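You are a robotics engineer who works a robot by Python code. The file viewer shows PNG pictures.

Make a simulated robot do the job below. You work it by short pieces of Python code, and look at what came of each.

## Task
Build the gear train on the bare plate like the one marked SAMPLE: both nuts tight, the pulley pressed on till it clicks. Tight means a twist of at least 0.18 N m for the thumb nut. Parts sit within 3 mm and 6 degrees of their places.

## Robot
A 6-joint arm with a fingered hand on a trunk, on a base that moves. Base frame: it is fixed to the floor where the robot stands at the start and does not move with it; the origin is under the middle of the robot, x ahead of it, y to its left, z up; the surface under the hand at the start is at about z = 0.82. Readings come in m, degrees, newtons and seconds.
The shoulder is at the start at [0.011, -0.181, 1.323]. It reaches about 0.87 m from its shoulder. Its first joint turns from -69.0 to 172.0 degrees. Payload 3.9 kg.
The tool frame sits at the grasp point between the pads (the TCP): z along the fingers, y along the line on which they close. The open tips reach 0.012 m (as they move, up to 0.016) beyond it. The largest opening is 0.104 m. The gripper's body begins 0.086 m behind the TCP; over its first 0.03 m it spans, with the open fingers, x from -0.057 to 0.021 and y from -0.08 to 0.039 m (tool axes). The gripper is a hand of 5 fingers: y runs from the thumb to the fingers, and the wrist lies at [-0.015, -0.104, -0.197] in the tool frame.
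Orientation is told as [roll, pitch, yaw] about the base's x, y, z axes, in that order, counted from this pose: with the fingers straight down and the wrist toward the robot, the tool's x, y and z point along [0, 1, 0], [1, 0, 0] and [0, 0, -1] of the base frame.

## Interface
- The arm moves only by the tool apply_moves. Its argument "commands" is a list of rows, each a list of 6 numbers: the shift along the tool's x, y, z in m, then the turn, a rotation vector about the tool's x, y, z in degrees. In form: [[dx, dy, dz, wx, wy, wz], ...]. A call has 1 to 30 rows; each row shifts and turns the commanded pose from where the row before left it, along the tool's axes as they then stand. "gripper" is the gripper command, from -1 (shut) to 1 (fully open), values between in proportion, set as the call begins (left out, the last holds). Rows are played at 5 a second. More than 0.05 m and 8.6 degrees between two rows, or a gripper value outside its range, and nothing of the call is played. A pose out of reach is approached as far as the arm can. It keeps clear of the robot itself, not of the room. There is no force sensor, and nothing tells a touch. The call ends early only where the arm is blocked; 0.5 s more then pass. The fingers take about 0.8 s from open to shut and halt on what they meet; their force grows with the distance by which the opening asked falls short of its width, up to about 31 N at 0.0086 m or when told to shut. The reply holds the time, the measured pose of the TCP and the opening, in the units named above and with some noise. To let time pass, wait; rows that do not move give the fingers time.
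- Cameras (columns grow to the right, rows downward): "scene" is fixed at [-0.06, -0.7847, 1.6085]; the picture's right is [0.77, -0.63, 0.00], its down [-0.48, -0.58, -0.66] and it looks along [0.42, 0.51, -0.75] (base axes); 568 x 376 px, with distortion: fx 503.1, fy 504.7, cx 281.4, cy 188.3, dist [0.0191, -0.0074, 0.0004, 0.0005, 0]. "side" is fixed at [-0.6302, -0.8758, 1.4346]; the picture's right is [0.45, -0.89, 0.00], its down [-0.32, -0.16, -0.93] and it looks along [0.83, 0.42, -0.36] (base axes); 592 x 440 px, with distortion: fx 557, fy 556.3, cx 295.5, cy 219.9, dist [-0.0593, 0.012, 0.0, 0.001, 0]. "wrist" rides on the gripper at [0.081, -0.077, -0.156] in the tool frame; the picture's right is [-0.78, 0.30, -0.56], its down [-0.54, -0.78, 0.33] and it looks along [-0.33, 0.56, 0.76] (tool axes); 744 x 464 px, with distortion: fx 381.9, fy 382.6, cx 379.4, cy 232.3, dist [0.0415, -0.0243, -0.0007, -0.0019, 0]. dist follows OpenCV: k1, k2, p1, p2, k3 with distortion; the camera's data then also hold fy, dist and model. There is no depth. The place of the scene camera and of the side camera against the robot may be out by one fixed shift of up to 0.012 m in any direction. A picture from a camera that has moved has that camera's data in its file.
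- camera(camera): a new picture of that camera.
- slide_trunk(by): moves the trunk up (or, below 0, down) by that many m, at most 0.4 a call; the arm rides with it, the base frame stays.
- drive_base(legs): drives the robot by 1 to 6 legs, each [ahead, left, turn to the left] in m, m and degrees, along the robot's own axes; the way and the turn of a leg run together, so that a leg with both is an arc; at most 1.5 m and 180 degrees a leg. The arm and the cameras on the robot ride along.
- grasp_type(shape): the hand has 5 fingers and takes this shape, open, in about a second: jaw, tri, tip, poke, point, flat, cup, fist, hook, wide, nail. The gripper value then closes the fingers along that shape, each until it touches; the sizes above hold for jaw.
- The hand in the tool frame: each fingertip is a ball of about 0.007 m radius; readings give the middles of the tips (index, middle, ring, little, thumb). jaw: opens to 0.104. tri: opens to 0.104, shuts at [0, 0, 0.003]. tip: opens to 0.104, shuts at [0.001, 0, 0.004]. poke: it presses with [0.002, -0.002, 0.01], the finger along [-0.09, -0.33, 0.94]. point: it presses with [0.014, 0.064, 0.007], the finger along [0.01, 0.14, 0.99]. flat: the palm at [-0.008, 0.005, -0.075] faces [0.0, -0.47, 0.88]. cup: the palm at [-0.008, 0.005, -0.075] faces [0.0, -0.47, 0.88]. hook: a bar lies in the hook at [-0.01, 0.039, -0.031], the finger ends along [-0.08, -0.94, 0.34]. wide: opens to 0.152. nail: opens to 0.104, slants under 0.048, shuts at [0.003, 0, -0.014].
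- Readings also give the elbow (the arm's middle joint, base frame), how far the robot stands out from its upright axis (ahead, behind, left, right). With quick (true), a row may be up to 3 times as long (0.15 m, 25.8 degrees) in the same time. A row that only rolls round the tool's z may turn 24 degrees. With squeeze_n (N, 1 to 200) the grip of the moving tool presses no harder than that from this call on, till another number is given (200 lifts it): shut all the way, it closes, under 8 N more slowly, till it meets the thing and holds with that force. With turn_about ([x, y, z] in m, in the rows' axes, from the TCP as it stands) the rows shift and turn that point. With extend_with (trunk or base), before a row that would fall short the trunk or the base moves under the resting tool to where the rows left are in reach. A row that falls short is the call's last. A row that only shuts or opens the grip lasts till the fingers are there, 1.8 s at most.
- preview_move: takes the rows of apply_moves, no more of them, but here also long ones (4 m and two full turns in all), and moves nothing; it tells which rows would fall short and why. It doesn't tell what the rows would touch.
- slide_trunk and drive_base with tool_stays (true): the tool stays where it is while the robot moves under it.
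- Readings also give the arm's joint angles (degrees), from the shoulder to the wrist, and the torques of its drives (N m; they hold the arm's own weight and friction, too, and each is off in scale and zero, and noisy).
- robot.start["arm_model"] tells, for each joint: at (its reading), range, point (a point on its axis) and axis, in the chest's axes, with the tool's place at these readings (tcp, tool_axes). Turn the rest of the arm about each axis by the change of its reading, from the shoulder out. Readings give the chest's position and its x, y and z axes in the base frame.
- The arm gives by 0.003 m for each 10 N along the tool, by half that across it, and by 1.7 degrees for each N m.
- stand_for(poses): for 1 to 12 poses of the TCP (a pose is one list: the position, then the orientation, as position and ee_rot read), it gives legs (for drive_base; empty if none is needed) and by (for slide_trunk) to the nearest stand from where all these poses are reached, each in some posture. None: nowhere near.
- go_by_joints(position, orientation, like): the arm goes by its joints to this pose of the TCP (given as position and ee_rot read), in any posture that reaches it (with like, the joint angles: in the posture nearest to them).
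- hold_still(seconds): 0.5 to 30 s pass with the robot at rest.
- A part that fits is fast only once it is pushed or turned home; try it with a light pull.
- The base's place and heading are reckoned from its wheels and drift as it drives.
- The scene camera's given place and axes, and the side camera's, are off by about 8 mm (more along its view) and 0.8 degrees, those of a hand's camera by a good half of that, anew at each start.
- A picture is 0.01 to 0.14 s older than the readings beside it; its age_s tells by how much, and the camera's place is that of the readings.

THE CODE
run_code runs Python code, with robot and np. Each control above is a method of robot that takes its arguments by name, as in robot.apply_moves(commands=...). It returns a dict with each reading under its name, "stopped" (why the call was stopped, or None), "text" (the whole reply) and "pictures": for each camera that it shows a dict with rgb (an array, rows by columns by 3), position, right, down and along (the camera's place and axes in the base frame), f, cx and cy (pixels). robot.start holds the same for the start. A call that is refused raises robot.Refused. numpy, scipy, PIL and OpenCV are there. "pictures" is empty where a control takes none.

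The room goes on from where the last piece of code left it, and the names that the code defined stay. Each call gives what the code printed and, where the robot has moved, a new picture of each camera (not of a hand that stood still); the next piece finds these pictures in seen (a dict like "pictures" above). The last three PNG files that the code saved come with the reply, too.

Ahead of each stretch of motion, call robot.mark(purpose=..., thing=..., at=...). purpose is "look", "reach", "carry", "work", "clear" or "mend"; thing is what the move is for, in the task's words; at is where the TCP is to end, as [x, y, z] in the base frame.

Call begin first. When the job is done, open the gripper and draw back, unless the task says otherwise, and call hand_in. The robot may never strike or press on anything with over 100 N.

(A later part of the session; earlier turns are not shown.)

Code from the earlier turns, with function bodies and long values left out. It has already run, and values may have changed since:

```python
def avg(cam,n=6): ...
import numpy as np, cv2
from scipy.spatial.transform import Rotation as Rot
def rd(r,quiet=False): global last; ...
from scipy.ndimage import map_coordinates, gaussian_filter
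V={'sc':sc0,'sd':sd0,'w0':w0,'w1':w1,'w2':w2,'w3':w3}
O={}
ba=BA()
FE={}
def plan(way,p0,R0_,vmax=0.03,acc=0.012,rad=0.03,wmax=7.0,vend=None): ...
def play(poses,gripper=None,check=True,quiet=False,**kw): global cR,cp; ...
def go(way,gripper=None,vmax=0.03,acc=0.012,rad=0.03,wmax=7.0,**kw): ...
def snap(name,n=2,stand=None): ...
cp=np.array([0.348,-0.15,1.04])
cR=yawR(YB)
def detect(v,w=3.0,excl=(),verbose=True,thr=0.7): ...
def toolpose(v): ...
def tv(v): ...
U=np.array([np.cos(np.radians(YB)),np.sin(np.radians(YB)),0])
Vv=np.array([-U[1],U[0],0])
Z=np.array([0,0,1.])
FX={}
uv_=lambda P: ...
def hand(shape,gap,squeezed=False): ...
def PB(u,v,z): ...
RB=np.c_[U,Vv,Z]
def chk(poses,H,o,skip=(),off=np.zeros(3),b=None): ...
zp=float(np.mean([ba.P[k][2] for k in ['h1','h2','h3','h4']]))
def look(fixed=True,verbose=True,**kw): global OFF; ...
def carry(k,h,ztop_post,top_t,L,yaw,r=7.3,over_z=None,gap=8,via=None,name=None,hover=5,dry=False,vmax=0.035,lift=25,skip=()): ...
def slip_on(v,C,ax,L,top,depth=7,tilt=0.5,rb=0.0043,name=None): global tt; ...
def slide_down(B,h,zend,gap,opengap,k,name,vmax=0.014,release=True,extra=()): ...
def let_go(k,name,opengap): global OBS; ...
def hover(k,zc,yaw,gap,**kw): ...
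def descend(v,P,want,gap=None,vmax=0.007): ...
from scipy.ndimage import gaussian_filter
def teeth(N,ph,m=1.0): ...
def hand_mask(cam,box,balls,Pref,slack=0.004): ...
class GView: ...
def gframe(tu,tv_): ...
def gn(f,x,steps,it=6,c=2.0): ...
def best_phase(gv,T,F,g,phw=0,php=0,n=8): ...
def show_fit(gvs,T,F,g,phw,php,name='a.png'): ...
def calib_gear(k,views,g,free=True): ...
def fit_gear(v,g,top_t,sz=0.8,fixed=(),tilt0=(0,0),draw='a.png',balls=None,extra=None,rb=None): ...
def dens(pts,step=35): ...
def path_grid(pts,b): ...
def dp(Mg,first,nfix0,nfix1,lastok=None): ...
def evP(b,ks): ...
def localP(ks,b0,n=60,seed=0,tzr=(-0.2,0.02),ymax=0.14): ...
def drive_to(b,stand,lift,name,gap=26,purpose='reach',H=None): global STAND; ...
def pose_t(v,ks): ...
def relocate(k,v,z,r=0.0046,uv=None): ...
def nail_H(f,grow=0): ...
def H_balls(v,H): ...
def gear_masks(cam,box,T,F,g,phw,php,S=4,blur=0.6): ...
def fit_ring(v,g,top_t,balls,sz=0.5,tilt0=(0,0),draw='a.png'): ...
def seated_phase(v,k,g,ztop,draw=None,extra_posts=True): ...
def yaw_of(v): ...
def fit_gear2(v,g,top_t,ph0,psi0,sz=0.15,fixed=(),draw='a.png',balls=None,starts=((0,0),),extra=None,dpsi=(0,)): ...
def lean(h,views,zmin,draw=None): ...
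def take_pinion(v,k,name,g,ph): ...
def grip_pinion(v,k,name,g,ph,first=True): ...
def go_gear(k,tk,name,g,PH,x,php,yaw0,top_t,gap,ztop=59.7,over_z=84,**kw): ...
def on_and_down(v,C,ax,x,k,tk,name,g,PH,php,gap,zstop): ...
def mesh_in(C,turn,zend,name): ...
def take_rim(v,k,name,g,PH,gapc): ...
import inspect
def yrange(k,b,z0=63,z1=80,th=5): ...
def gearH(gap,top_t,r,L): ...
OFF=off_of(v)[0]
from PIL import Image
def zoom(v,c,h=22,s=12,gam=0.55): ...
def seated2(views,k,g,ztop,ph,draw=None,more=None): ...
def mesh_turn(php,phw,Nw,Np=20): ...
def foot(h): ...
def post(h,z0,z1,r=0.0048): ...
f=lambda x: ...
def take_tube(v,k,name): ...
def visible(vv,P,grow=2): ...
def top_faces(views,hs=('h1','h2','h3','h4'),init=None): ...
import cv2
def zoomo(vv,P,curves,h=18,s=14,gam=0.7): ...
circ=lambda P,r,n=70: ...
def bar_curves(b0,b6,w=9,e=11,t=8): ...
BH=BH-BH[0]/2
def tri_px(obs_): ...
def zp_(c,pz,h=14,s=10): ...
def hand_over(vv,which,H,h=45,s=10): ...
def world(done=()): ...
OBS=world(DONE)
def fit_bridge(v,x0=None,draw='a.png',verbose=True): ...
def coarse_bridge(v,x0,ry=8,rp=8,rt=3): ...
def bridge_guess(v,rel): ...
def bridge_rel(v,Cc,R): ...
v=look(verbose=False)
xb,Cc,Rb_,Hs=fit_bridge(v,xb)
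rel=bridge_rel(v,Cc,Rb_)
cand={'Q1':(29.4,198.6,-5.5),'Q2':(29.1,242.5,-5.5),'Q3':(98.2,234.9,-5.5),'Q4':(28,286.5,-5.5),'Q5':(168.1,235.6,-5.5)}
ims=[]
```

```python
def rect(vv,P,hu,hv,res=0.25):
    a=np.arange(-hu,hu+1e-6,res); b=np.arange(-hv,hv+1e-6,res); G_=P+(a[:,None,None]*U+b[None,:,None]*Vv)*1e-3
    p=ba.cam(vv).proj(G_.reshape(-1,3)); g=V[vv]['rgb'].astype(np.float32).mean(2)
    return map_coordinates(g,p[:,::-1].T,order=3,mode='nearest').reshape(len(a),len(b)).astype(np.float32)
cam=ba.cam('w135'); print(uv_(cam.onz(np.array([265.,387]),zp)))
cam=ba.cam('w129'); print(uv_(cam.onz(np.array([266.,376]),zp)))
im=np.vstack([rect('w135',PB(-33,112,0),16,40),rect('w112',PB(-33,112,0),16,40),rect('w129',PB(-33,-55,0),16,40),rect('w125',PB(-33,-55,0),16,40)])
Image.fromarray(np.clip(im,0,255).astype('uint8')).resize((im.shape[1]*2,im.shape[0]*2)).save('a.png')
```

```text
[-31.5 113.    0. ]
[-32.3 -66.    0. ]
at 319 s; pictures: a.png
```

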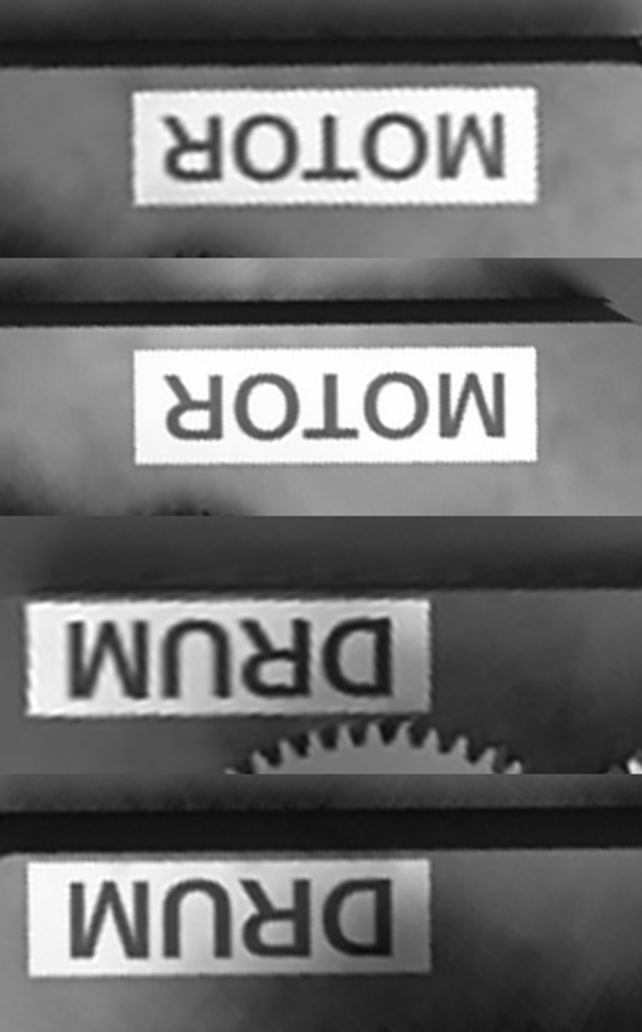

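```python
def hp(I): I=gaussian_filter(I,1.5); return (I-gaussian_filter(I,10)).astype(np.float32)
TPL={}
for k,vv,p in (('LM1','w112',(-30.7,128,0.2)),('LM2','w112',(-30.7,100,0.2)),('LD1','w125',(-31.2,-52.5,0.2)),('LD2','w125',(-31.2,-80.5,0.2))):
    ba.P[k]=PB(*p); TPL[k]=hp(rect(vv,ba.P[k],16,20))[28:-28,28:-28]
def match(k,vv,verbose=False):
    P=ba.P[k]; cam=ba.cam(vv); cs=np.array([P+(a*9*U+b*13*Vv)*1e-3 for a in (-1,1) for b in (-1,1)]); p=cam.proj(cs)
    if (P-cam.t)@cam.R[:,2]<0.05 or p.min()<2 or p[:,0].max()>741 or p[:,1].max()>461: return None
    I=hp(rect(vv,P,16,20)); r=cv2.matchTemplate(I,TPL[k],cv2.TM_CCOEFF_NORMED); i,j=np.unravel_index(r.argmax(),r.shape)
    if r.max()<0.85 or min(i,j)<1 or i>=r.shape[0]-1 or j>=r.shape[1]-1: return None
    di=0.5*(r[i-1,j]-r[i+1,j])/(r[i-1,j]-2*r[i,j]+r[i+1,j]); dj=0.5*(r[i,j-1]-r[i,j+1])/(r[i,j-1]-2*r[i,j]+r[i,j+1])
    s=(np.array([i+di,j+dj])-28)*0.25
    if verbose: print(k,vv,np.round(s,2),round(float(r.max()),2),end=' | ')
    O[(k,vv)]=cam.proj(P+(s[0]*U+s[1]*Vv)*1e-3); ba.sig[(k,vv)]=0.2; return s
for vv in ['w%d'%i for i in (110,112,114,119,120,121,122,124,125,127,128,129,131,132,134,135,136,138)]:
    for k in TPL: match(k,vv,True)
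ba.solve(0); print({k:uv_(ba.P[k]) for k in list(TPL)+['studM','studD','drum','T1','T2','T3','T4']})
```

```text
LM1 w110 [-0.19  0.01] 1.0 | LM2 w110 [-0.19 -0.03] 0.99 | LD1 w110 [-0.16  0.09] 0.96 | LD2 w110 [-0.15  0.04] 0.97 | LM1 w112 [ 0. -0.] 1.0 | LM2 w112 [-0.  0.] 1.0 | LD1 w112 [0.06 0.27] 0.95 | LM1 w114 [-0.15  0.02] 0.99 | LM2 w114 [-0.15 -0.01] 0.99 | LD1 w119 [-0.17  0.04] 0.96 | LD2 w119 [-0.16 -0.02] 0.98 | LM2 w120 [-0.27 -0.08] 0.99 | LD1 w120 [-0.17 -0.04] 0.96 | LD2 w120 [-0.14 -0.11] 0.97 | LM2 w121 [-0.23 -0.02] 0.99 | LD1 w121 [-0.16  0.08] 0.96 | LD2 w121 [-0.2   0.01] 0.95 | LD1 w125 [-0. -0.] 1.0 | LD2 w125 [-0.  0.] 1.0 | LD1 w127 [0.02 0.02] 0.99 | LD2 w127 [0.01 0.02] 1.0 | LD1 w128 [-0.14  0.07] 0.97 | LD2 w128 [-0.1   0.02] 0.98 | LD1 w129 [-0.16  0.05] 0.98 | LD2 w129 [-0.12  0.01] 0.97 | LD1 w131 [-0.23  0.07] 0.98 | LD2 w131 [-0.2   0.02] 0.98 | LD1 w132 [-0.12  0.17] 0.98 | LD2 w132 [-0.14  0.13] 0.98 | LD1 w134 [-0.    0.03] 0.99 | LD2 w134 [-0.02  0.1 ] 0.99 | LM1 w135 [-0.11 -0.01] 0.98 | LM2 w135 [-0.12 -0.06] 0.97 | LM1 w136 [-0.08 -0.04] 0.98 | LM2 w136 [-0.08 -0.09] 0.97 | LM1 w138 [-0.12  0.01] 0.98 | LM2 w138 [-0.12 -0.05] 0.97 | he [ 2.23   5.3    1.43   0.25   0.101 -0.   ] +- [0.13  0.13  0.22  0.02  0.02  0.021]
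{'LM1': array([-30.9, 128. ,   0.3]), 'LM2': array([-30.9, 100. ,   0.4]), 'LD1': array([-31.3, -52.4,   0.3]), 'LD2': array([-31.4, -80.5,   0.3]), 'studM': array([ -1.1, 137. ,  68. ]), 'studD': array([  0.7, -79.2,  68.1]), 'drum': array([  0.4, -38.2,  76. ]), 'T1': array([-0.9, 95.9, 59.9]), 'T2': array([ 1.3, 67.7, 60. ]), 'T3': array([-1. , 36.9, 60. ]), 'T4': array([-1.8,  1.4, 60. ])}
at 319 s; pictures: none, as the robot has not moved
```

```python
import io,contextlib
def shot(name,n=2,fixed=True,excl=(),verbose=True):
    p=snap(name,n)
    if fixed: FX[name]=(avg('scene',3),avg('side',3))
    if [k for k in TPL if match(k,name) is not None]:
        with contextlib.redirect_stdout(io.StringIO()): ba.solve(0)
    detect(name,excl=excl,verbose=verbose)
    with contextlib.redirect_stdout(io.StringIO()): ba.solve(0)
    tv(name); return p
YP=np.degrees(np.arctan2(1.8,216.2)); CB=np.array([-0.2,28.9])
def bridge_to(v,Cc,R,tgt,yaw=YP,pitch=0,roll=None):
    e=Rot.from_matrix(RB.T@R).as_euler('ZXY',degrees=True)
    Rt=RB@Rot.from_euler('ZXY',[yaw,pitch,e[2] if roll is None else -roll],degrees=True).as_matrix(); dR=Rt@R.T
    p0,R0_=V[v]['cmd']; tp,tR=toolpose(v); return p0+(PB(*tgt)+dR@(tp-Cc)-tp),dR@R0_
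pa,Ra=bridge_to(v,Cc,Rb_,(CB[0]+1,CB[1],89.5))
HB=hand('jaw',15,True); HB['part']=np.array([np.r_[(rel[0]+rel[1]@np.array([w,s,-4])*1e-3)*1e3,4.5] for s in np.arange(-119,120,4.) for w in (-5,5)])
poses=plan([(cp+0.03*Z-0.012*U,cR),(pa+0.045*U+0.008*Z,Ra),(pa+0.006*U+0.006*Z,Ra),(pa,Ra)],cp,cR,vmax=0.022,acc=0.005,rad=0.025)
c,m=chk(poses,HB,OBS,skip=('bridge','board','splate'),off=OFF)
if c>2 and m>5:
    robot.mark(purpose='carry',thing='bridge',at=[float(a) for a in pa-0.032*Z]); play(poses); print(last['fingertips'])
    v=look(); xb=coarse_bridge(v,bridge_guess(v,rel),ry=4,rp=4); xb,Cc,Rb_,Hs=fit_bridge(v,xb)
```

```text
rows 11 clear (4.4, 'part', 'drum') at 10 ik min 30 at 10
t 321.3 p [0.3822, -0.2663, 0.9416] e [-0.2, -0.1, -4.3] err mm [-0.  -0.3  0.4] gap 0.0151 q [3.6, 25.4, 0.0, 115.9, 24.9, -79.4, 4.8] tq [8.46, 6.31, -0.18, 6.56, -0.79, 0.89, 0.01]
[[0.0055, 0.015, 0.0047], [-0.011, 0.0128, 0.0036], [-0.0284, 0.0119, 0.0], [-0.0438, 0.0123, -0.0123], [0.0003, -0.0143, 0.0011]]
w143 dpose [0.93 0.23 0.1 ] [ 0.061 -0.041  0.036] nutA:0.04 r4:0.02 T1:0.01
w143 tool [ 0.3857 -0.2641  0.9421] [-0.1228 -0.0208 -3.9546] read [0.3822, -0.2663, 0.9416] [-0.2, -0.1, -4.3]
off [3.4 1.9 0.9] features 5
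coarse 135 [ 1.4 27.9 89.5  1.5  0.8  0.4]
holes [0, 1, 2, 6] x [ 1.62 27.62 89.31  1.68  1.03  0.39] sd [0.07 0.03 0.11 0.04 0.06 1.  ] res 0.07 centre in tool [-19.5  -2.3   0.5] dir in tool [ 7.1 -1.1]
at 321 s; pictures: scene, wrist, side, a.png
```

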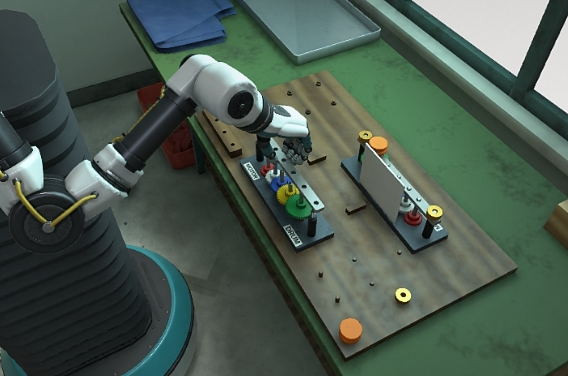

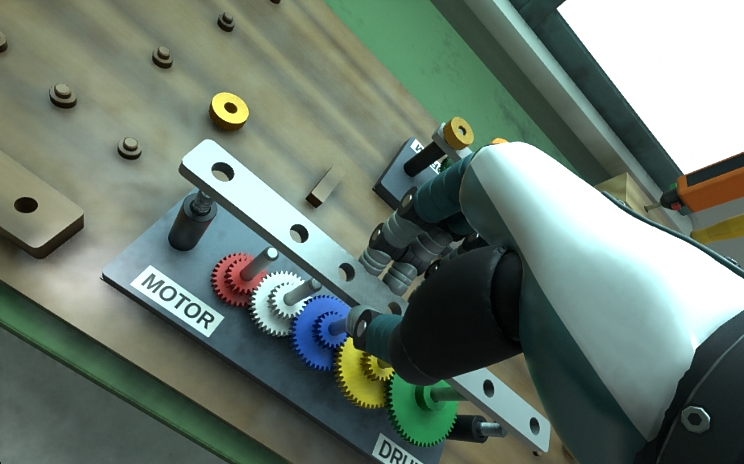

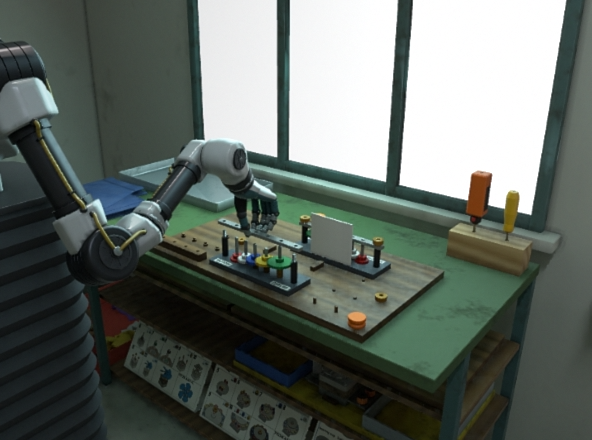

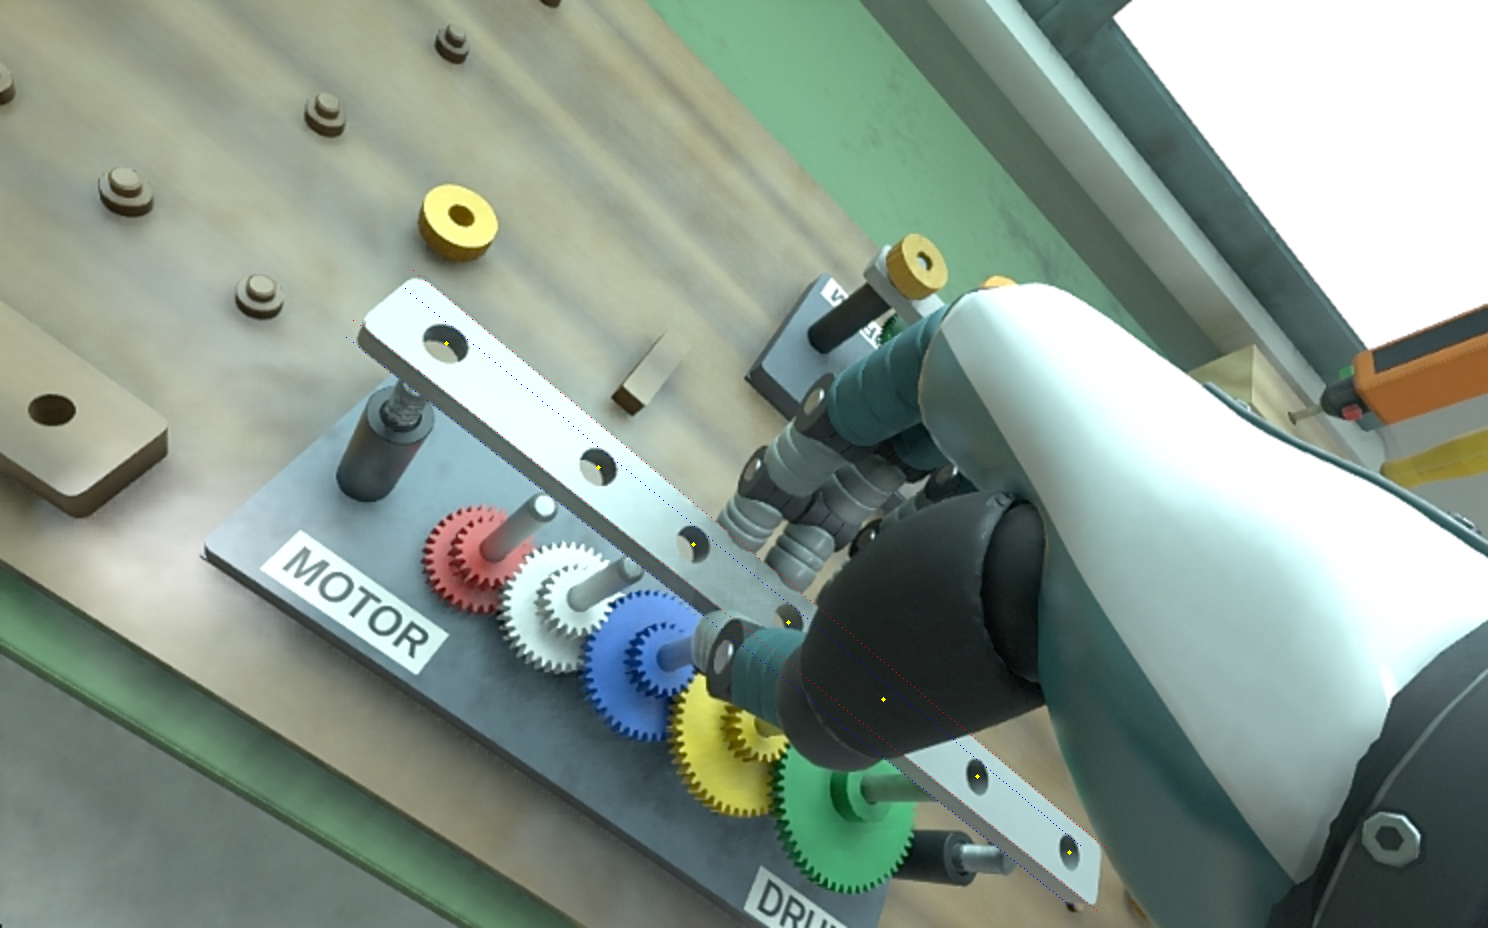

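```python
cam=ba.cam(v); print(cam.proj(ba.P['studD']),cam.proj(ba.P['T2']))
Image.fromarray(np.hstack([zoomo(v,ba.P['studD'],[(circ(ba.P['studD'],3.1,24),(255,0,0)),(circ(ba.P['studD']-0.019*Z,7.95,40),(255,0,0))],h=30,s=10),zoomo(v,ba.P['T2'],[(circ(ba.P['T2'],2.65,24),(255,0,0))],h=30,s=10)])).save('b.png')
rel=bridge_rel(v,Cc,Rb_)
pa,Ra=bridge_to(v,Cc,Rb_,(CB[0],CB[1],86.5),pitch=-0.2)
poses=plan([(pa,Ra)],cp,cR,vmax=0.003,acc=0.003); print(len(poses))
play(poses+[(pa-0.0005*Z,Ra)],quiet=True)
v=look(verbose=False); xb,Cc,Rb_,Hs=fit_bridge(v,coarse_bridge(v,bridge_guess(v,rel),ry=2,rp=2,rt=1.5))
def hole_err(Hs,R):
    for k,P in zip(('studM','T1','T2','T3','T4','drum','studD'),Hs): print(k,np.round(RB.T@(P-R[:,2]*0.008-ba.P[k])*1e3,1),end=' ')
    print()
hole_err(Hs,Rb_)
```

```text
[504.2489 429.6805] [316.2874 282.6741]
2
w144 tool [ 0.3841 -0.263   0.9374] [-1.1252  0.2168 -4.9731] read [0.3794, -0.2667, 0.9381] [-1.2, 0.2, -5.2]
off [ 2.9  1.5 -0. ] features 4
coarse 134 [-0.5 28.3 85.   0.7  0.   0.3]
holes [0, 1, 2, 6] x [-0.54 28.31 85.04  0.68  0.06  0.28] sd [0.07 0.03 0.11 0.04 0.06 1.  ] res 0.03 centre in tool [-19.5  -2.4   0.5] dir in tool [ 7.1 -1.2]
studM [-0.6 -0.6  9.2] T1 [-0.4 -0.5 17.3] T2 [-2.3 -1.3 17.2] T3 [ 0.4 -2.6 17.1] T4 [ 1.6 -2.1 17.1] drum [-0.1 -0.6  1. ] studD [ 0.1 -0.6  8.9]
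at 322 s; pictures: scene, wrist, side, b.png, a.png
```

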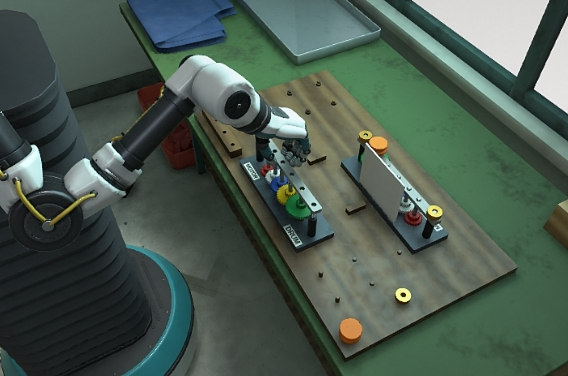

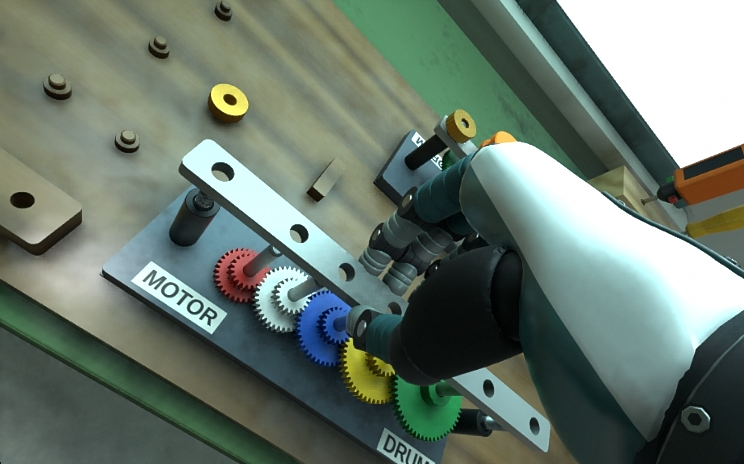

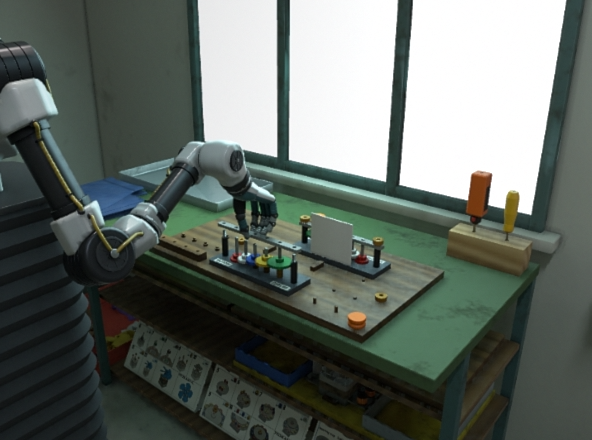

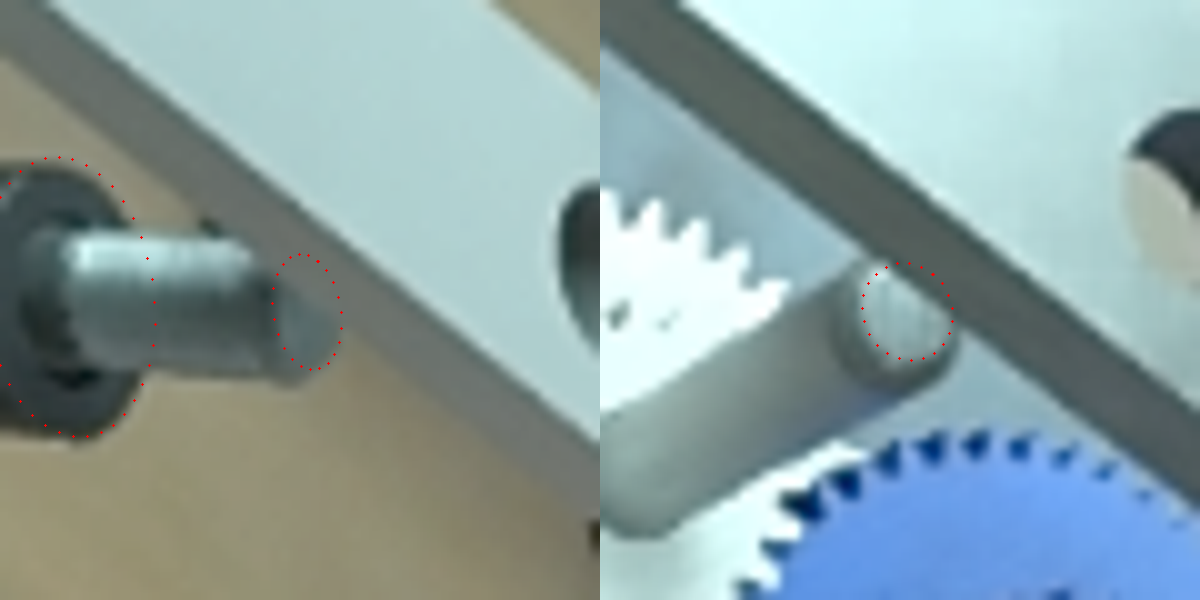

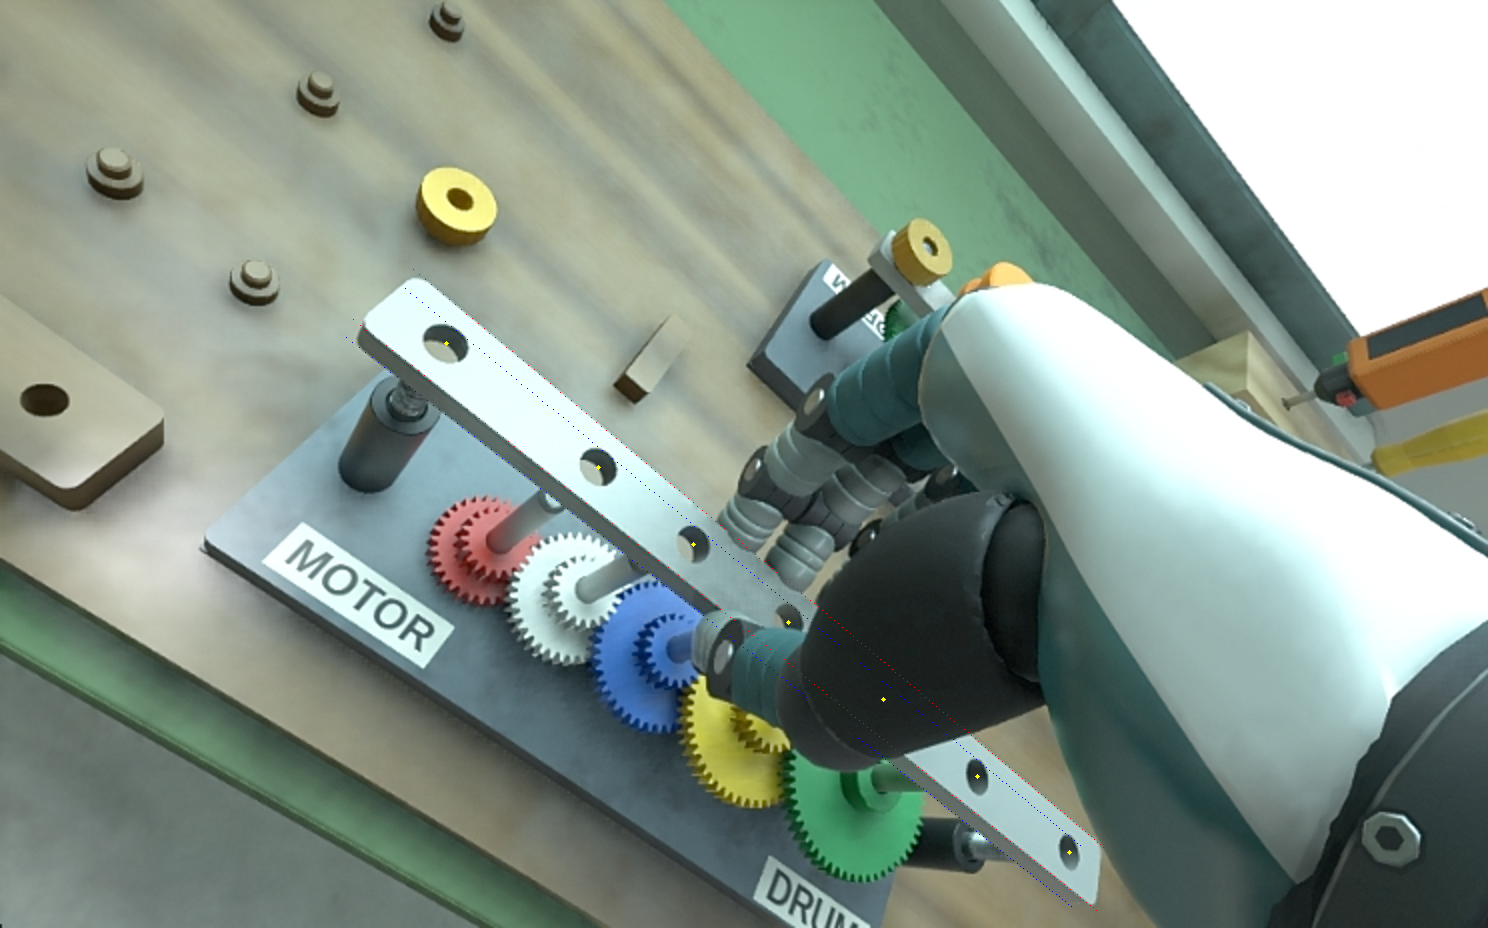

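```python
rel=bridge_rel(v,Cc,Rb_)
pa,Ra=bridge_to(v,Cc,Rb_,(CB[0],CB[1]+0.2,83.5),pitch=0)
play([(pa,Ra)]+plan([(pa-0.0125*Z,Ra)],pa,Ra,vmax=0.003,acc=0.003)); print(last['fingertips'])
v=look(verbose=False); xb,Cc,Rb_,Hs=fit_bridge(v,coarse_bridge(v,bridge_guess(v,rel),ry=3,rp=5,rt=1.5)); hole_err(Hs,Rb_)
```

```text
t 323.8 p [0.3801, -0.2641, 0.9229] e [-1.6, 0.2, -5.8] err mm [-1.6 -0.3 -0.5] gap 0.0139 q [2.8, 21.8, 0.0, 114.2, 19.8, -78.0, 3.4] tq [7.6, 5.86, 0.52, 7.21, -0.92, 0.7, 0.01]
[[0.0062, 0.0146, 0.0038], [-0.0118, 0.0132, 0.0029], [-0.0287, 0.011, -0.0005], [-0.0438, 0.0123, -0.0123], [0.0005, -0.014, 0.0036]]
w145 tool [ 0.3844 -0.2619  0.9236] [-1.5399  0.2692 -5.4466] read [0.3801, -0.2641, 0.9229] [-1.6, 0.2, -5.8]
off [2.7 1.9 0.2] features 5
coarse 111 [-0.4 29.5 71.4  0.7 -0.4  0.3]
holes [0, 1, 2, 6] x [-0.91 29.26 71.37  0.5  -0.87  0.28] sd [0.07 0.03 0.11 0.04 0.06 1.  ] res 0.03 centre in tool [-19.6  -2.7   0.5] dir in tool [ 6.8 -0.7]
studM [-0.7  0.2 -6.3] T1 [-0.5  0.3  2.6] T2 [-2.5 -0.5  2.9] T3 [ 0.1 -1.8  3.4] T4 [ 1.1 -1.3  3.9] drum [ -0.7   0.3 -11.5] studD [-0.7  0.2 -3. ]
at 324 s; pictures: scene, wrist, side, a.png
```

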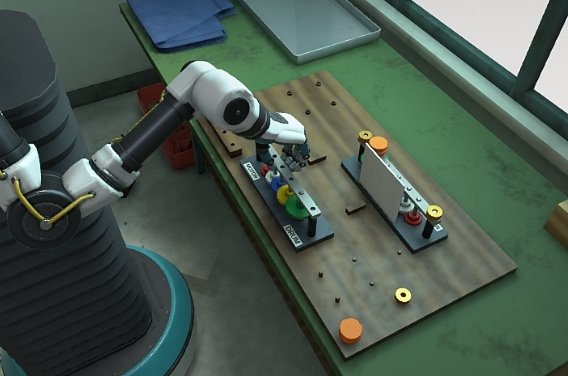

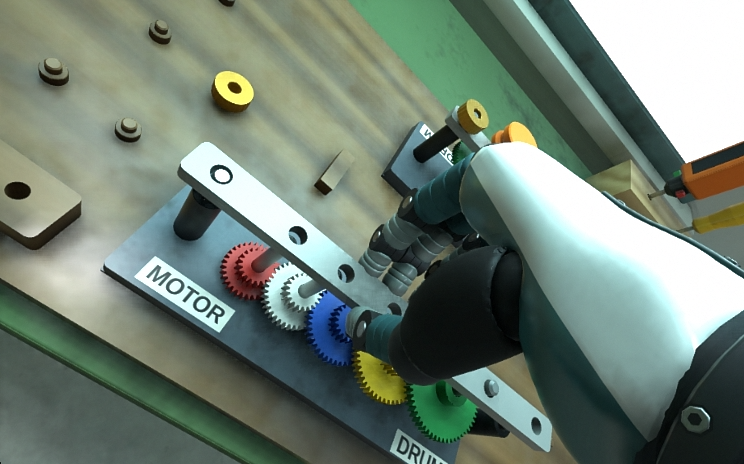

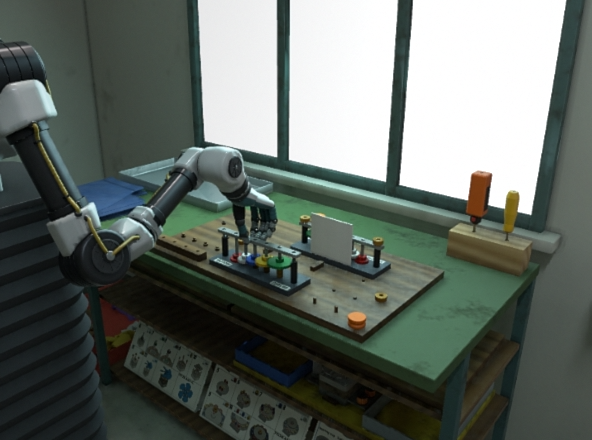

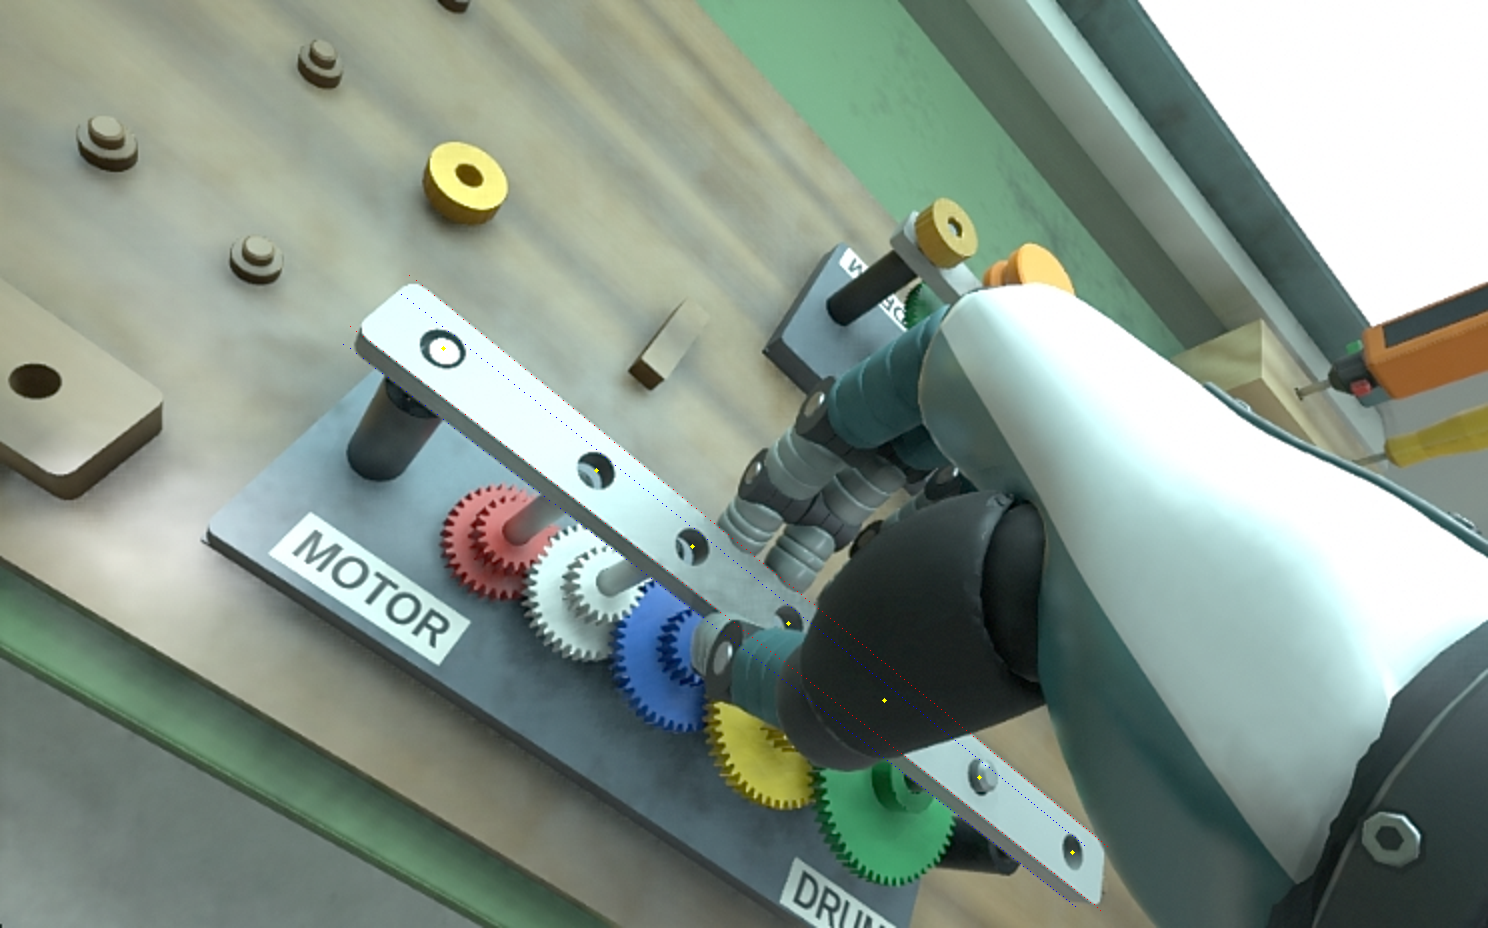

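```python
rel=bridge_rel(v,Cc,Rb_); p0=cp.copy(); R0=cR.copy()
D=lambda du,dv,dz:p0+RB@np.array([du,dv,dz])*1e-3
robot.mark(purpose='work',thing='bridge',at=[float(a) for a in D(0.5,0,-15)])
seq=[(1.8,0.3,-1.0),(2.2,0.4,-2.4),(2.0,0.8,-3.4),(1.0,1.6,-4.0),(0.0,1.6,-4.6),(-1.0,1.0,-5.3),(-1.0,0.5,-6.0)]
play([(D(*s),R0) for s in seq]); print(last['fingertips'])
v=look(verbose=False); xb,Cc,Rb_,Hs=fit_bridge(v,coarse_bridge(v,bridge_guess(v,rel),ry=3,rp=5,rt=1.5)); hole_err(Hs,Rb_)
```

```text
t 325.6 p [0.3795, -0.2648, 0.9179] e [-1.6, 0.1, -5.8] err mm [-1.3 -1.7  0.5] gap 0.0134 q [2.4, 21.4, 0.0, 113.4, 19.5, -76.9, 3.0] tq [7.16, 4.96, -0.01, 6.79, -0.9, 0.59, -0.08]
[[0.0062, 0.0146, 0.0038], [-0.0118, 0.0132, 0.0029], [-0.0287, 0.011, -0.0005], [-0.0438, 0.0123, -0.0123], [-0.0008, -0.0145, 0.0041]]
w146 tool [ 0.3849 -0.2617  0.9174] [-0.1174 -0.0474  0.144 ] read [0.3795, -0.2648, 0.9179] [-1.6, 0.1, -5.8]
off [4.  1.4 0. ] features 7
coarse 110 [-2.  29.6 65.5  0.5 -1.9  0.4]
holes [0, 1, 2, 6] x [-0.96 29.32 65.38  0.49 -1.95  0.43] sd [0.07 0.03 0.11 0.04 0.06 1.  ] res 0.05 centre in tool [-19.8  -3.2   0.2] dir in tool [6.8 0.4]
studM [ -0.7   0.1 -14.3] T1 [-0.6  0.2 -4.7] T2 [-2.5 -0.6 -3.8] T3 [ 0.  -1.9 -2.7] T4 [ 1.1 -1.3 -1.5] drum [ -0.7   0.2 -16.3] studD [-0.7  0.2 -6.9]
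at 326 s; pictures: scene, wrist, side, a.png
```

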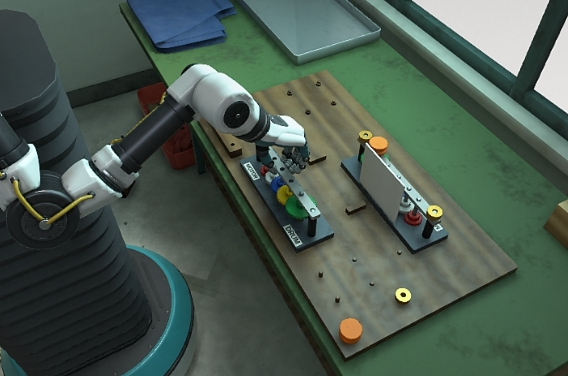

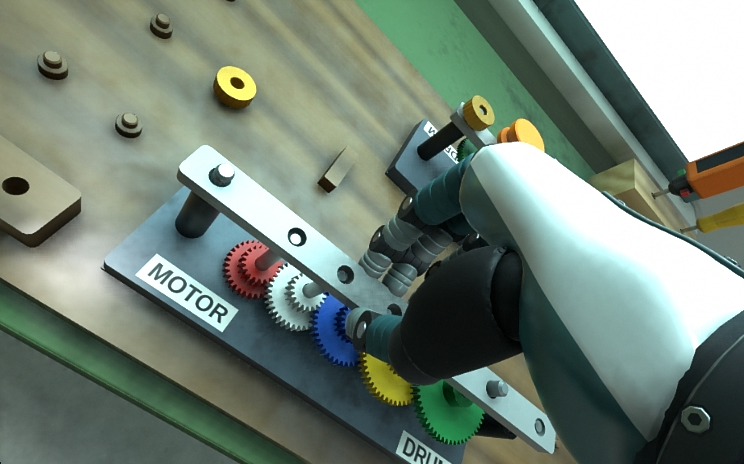

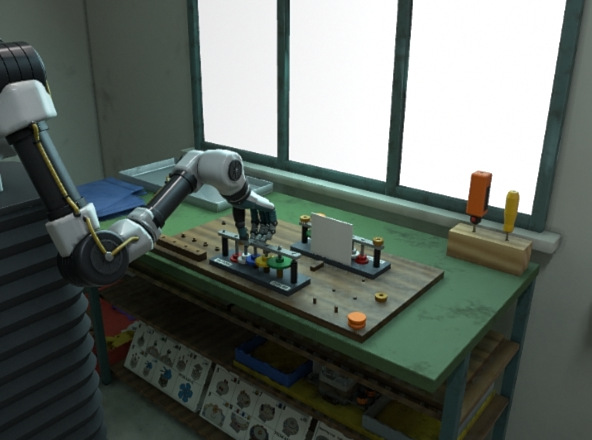

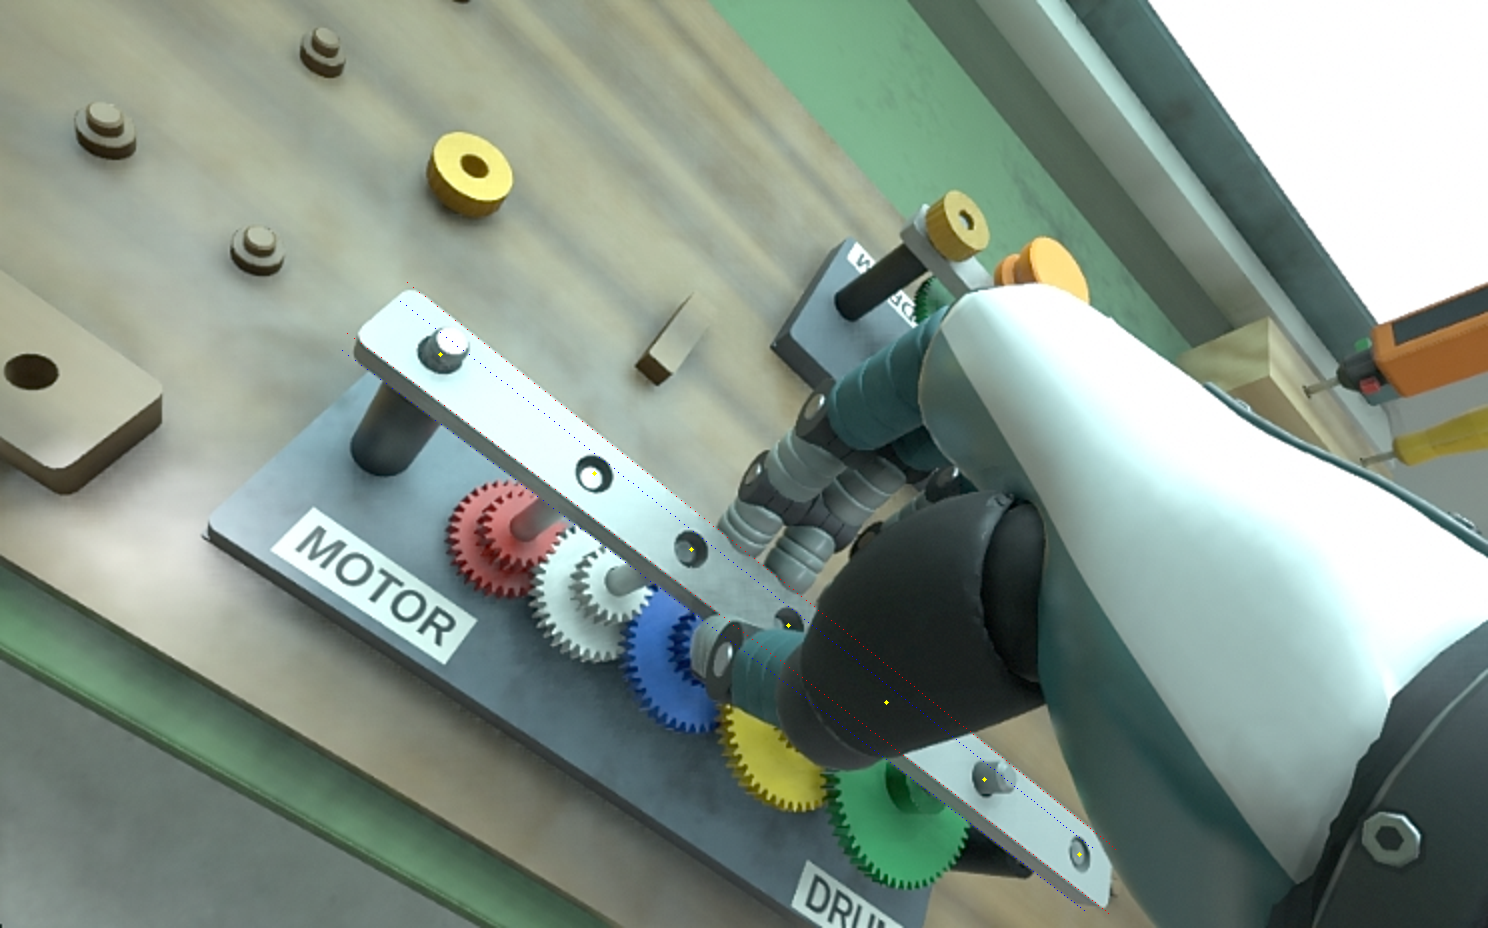

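```python
tv(v); rel=bridge_rel(v,Cc,Rb_)
pa,Ra=bridge_to(v,Cc,Rb_,(CB[0],CB[1],63.5),pitch=-0.4)
play([(pa,Ra)]+plan([(pa-0.0072*Z,Ra)],pa,Ra,vmax=0.0025,acc=0.0025)); print(last['fingertips'])
v=look(verbose=False); xb=bridge_guess(v,rel); xb[4]=0; xb,Cc,Rb_,Hs=fit_bridge(v,xb); hole_err(Hs,Rb_)
```

```text
w146 tool [ 0.3849 -0.2617  0.9174] [-0.1174 -0.0474  0.144 ] read [0.3795, -0.2648, 0.9179] [-1.6, 0.1, -5.8]
t 326.9 p [0.3799, -0.2652, 0.909] e [0.0, -0.2, -5.7] err mm [-1.6 -1.5  0.2] gap 0.0148 q [1.7, 22.4, 0.0, 112.2, 21.7, -74.6, 3.6] tq [8.15, 5.92, 0.72, 7.66, -0.84, 0.56, 0.03]
[[0.006, 0.0145, 0.0028], [-0.0118, 0.0132, 0.0029], [-0.0287, 0.011, -0.0005], [-0.0438, 0.0123, -0.0123], [-0.0008, -0.0145, 0.0041]]
w147 tool [ 0.385  -0.2629  0.9092] [ 1.4616 -0.4968  0.1062] read [0.3799, -0.2652, 0.909] [0.0, -0.2, -5.7]
off [3.6 0.8 0.4] features 6
holes [0, 1, 2, 6] x [-0.43 28.42 56.88  0.62  0.04  0.53] sd [0.07 0.03 0.11 0.04 0.06 1.  ] res 0.08 centre in tool [-19.6  -3.   -0.1] dir in tool [6.7 0.1]
studM [ -0.4  -0.5 -19. ] T1 [ -0.2  -0.4 -10.8] T2 [ -2.1  -1.2 -11. ] T3 [  0.6  -2.5 -11. ] T4 [  1.7  -2.  -11. ] drum [ -0.   -0.5 -27.1] studD [  0.1  -0.5 -19.2]
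at 327 s; pictures: scene, wrist, side, a.png
```

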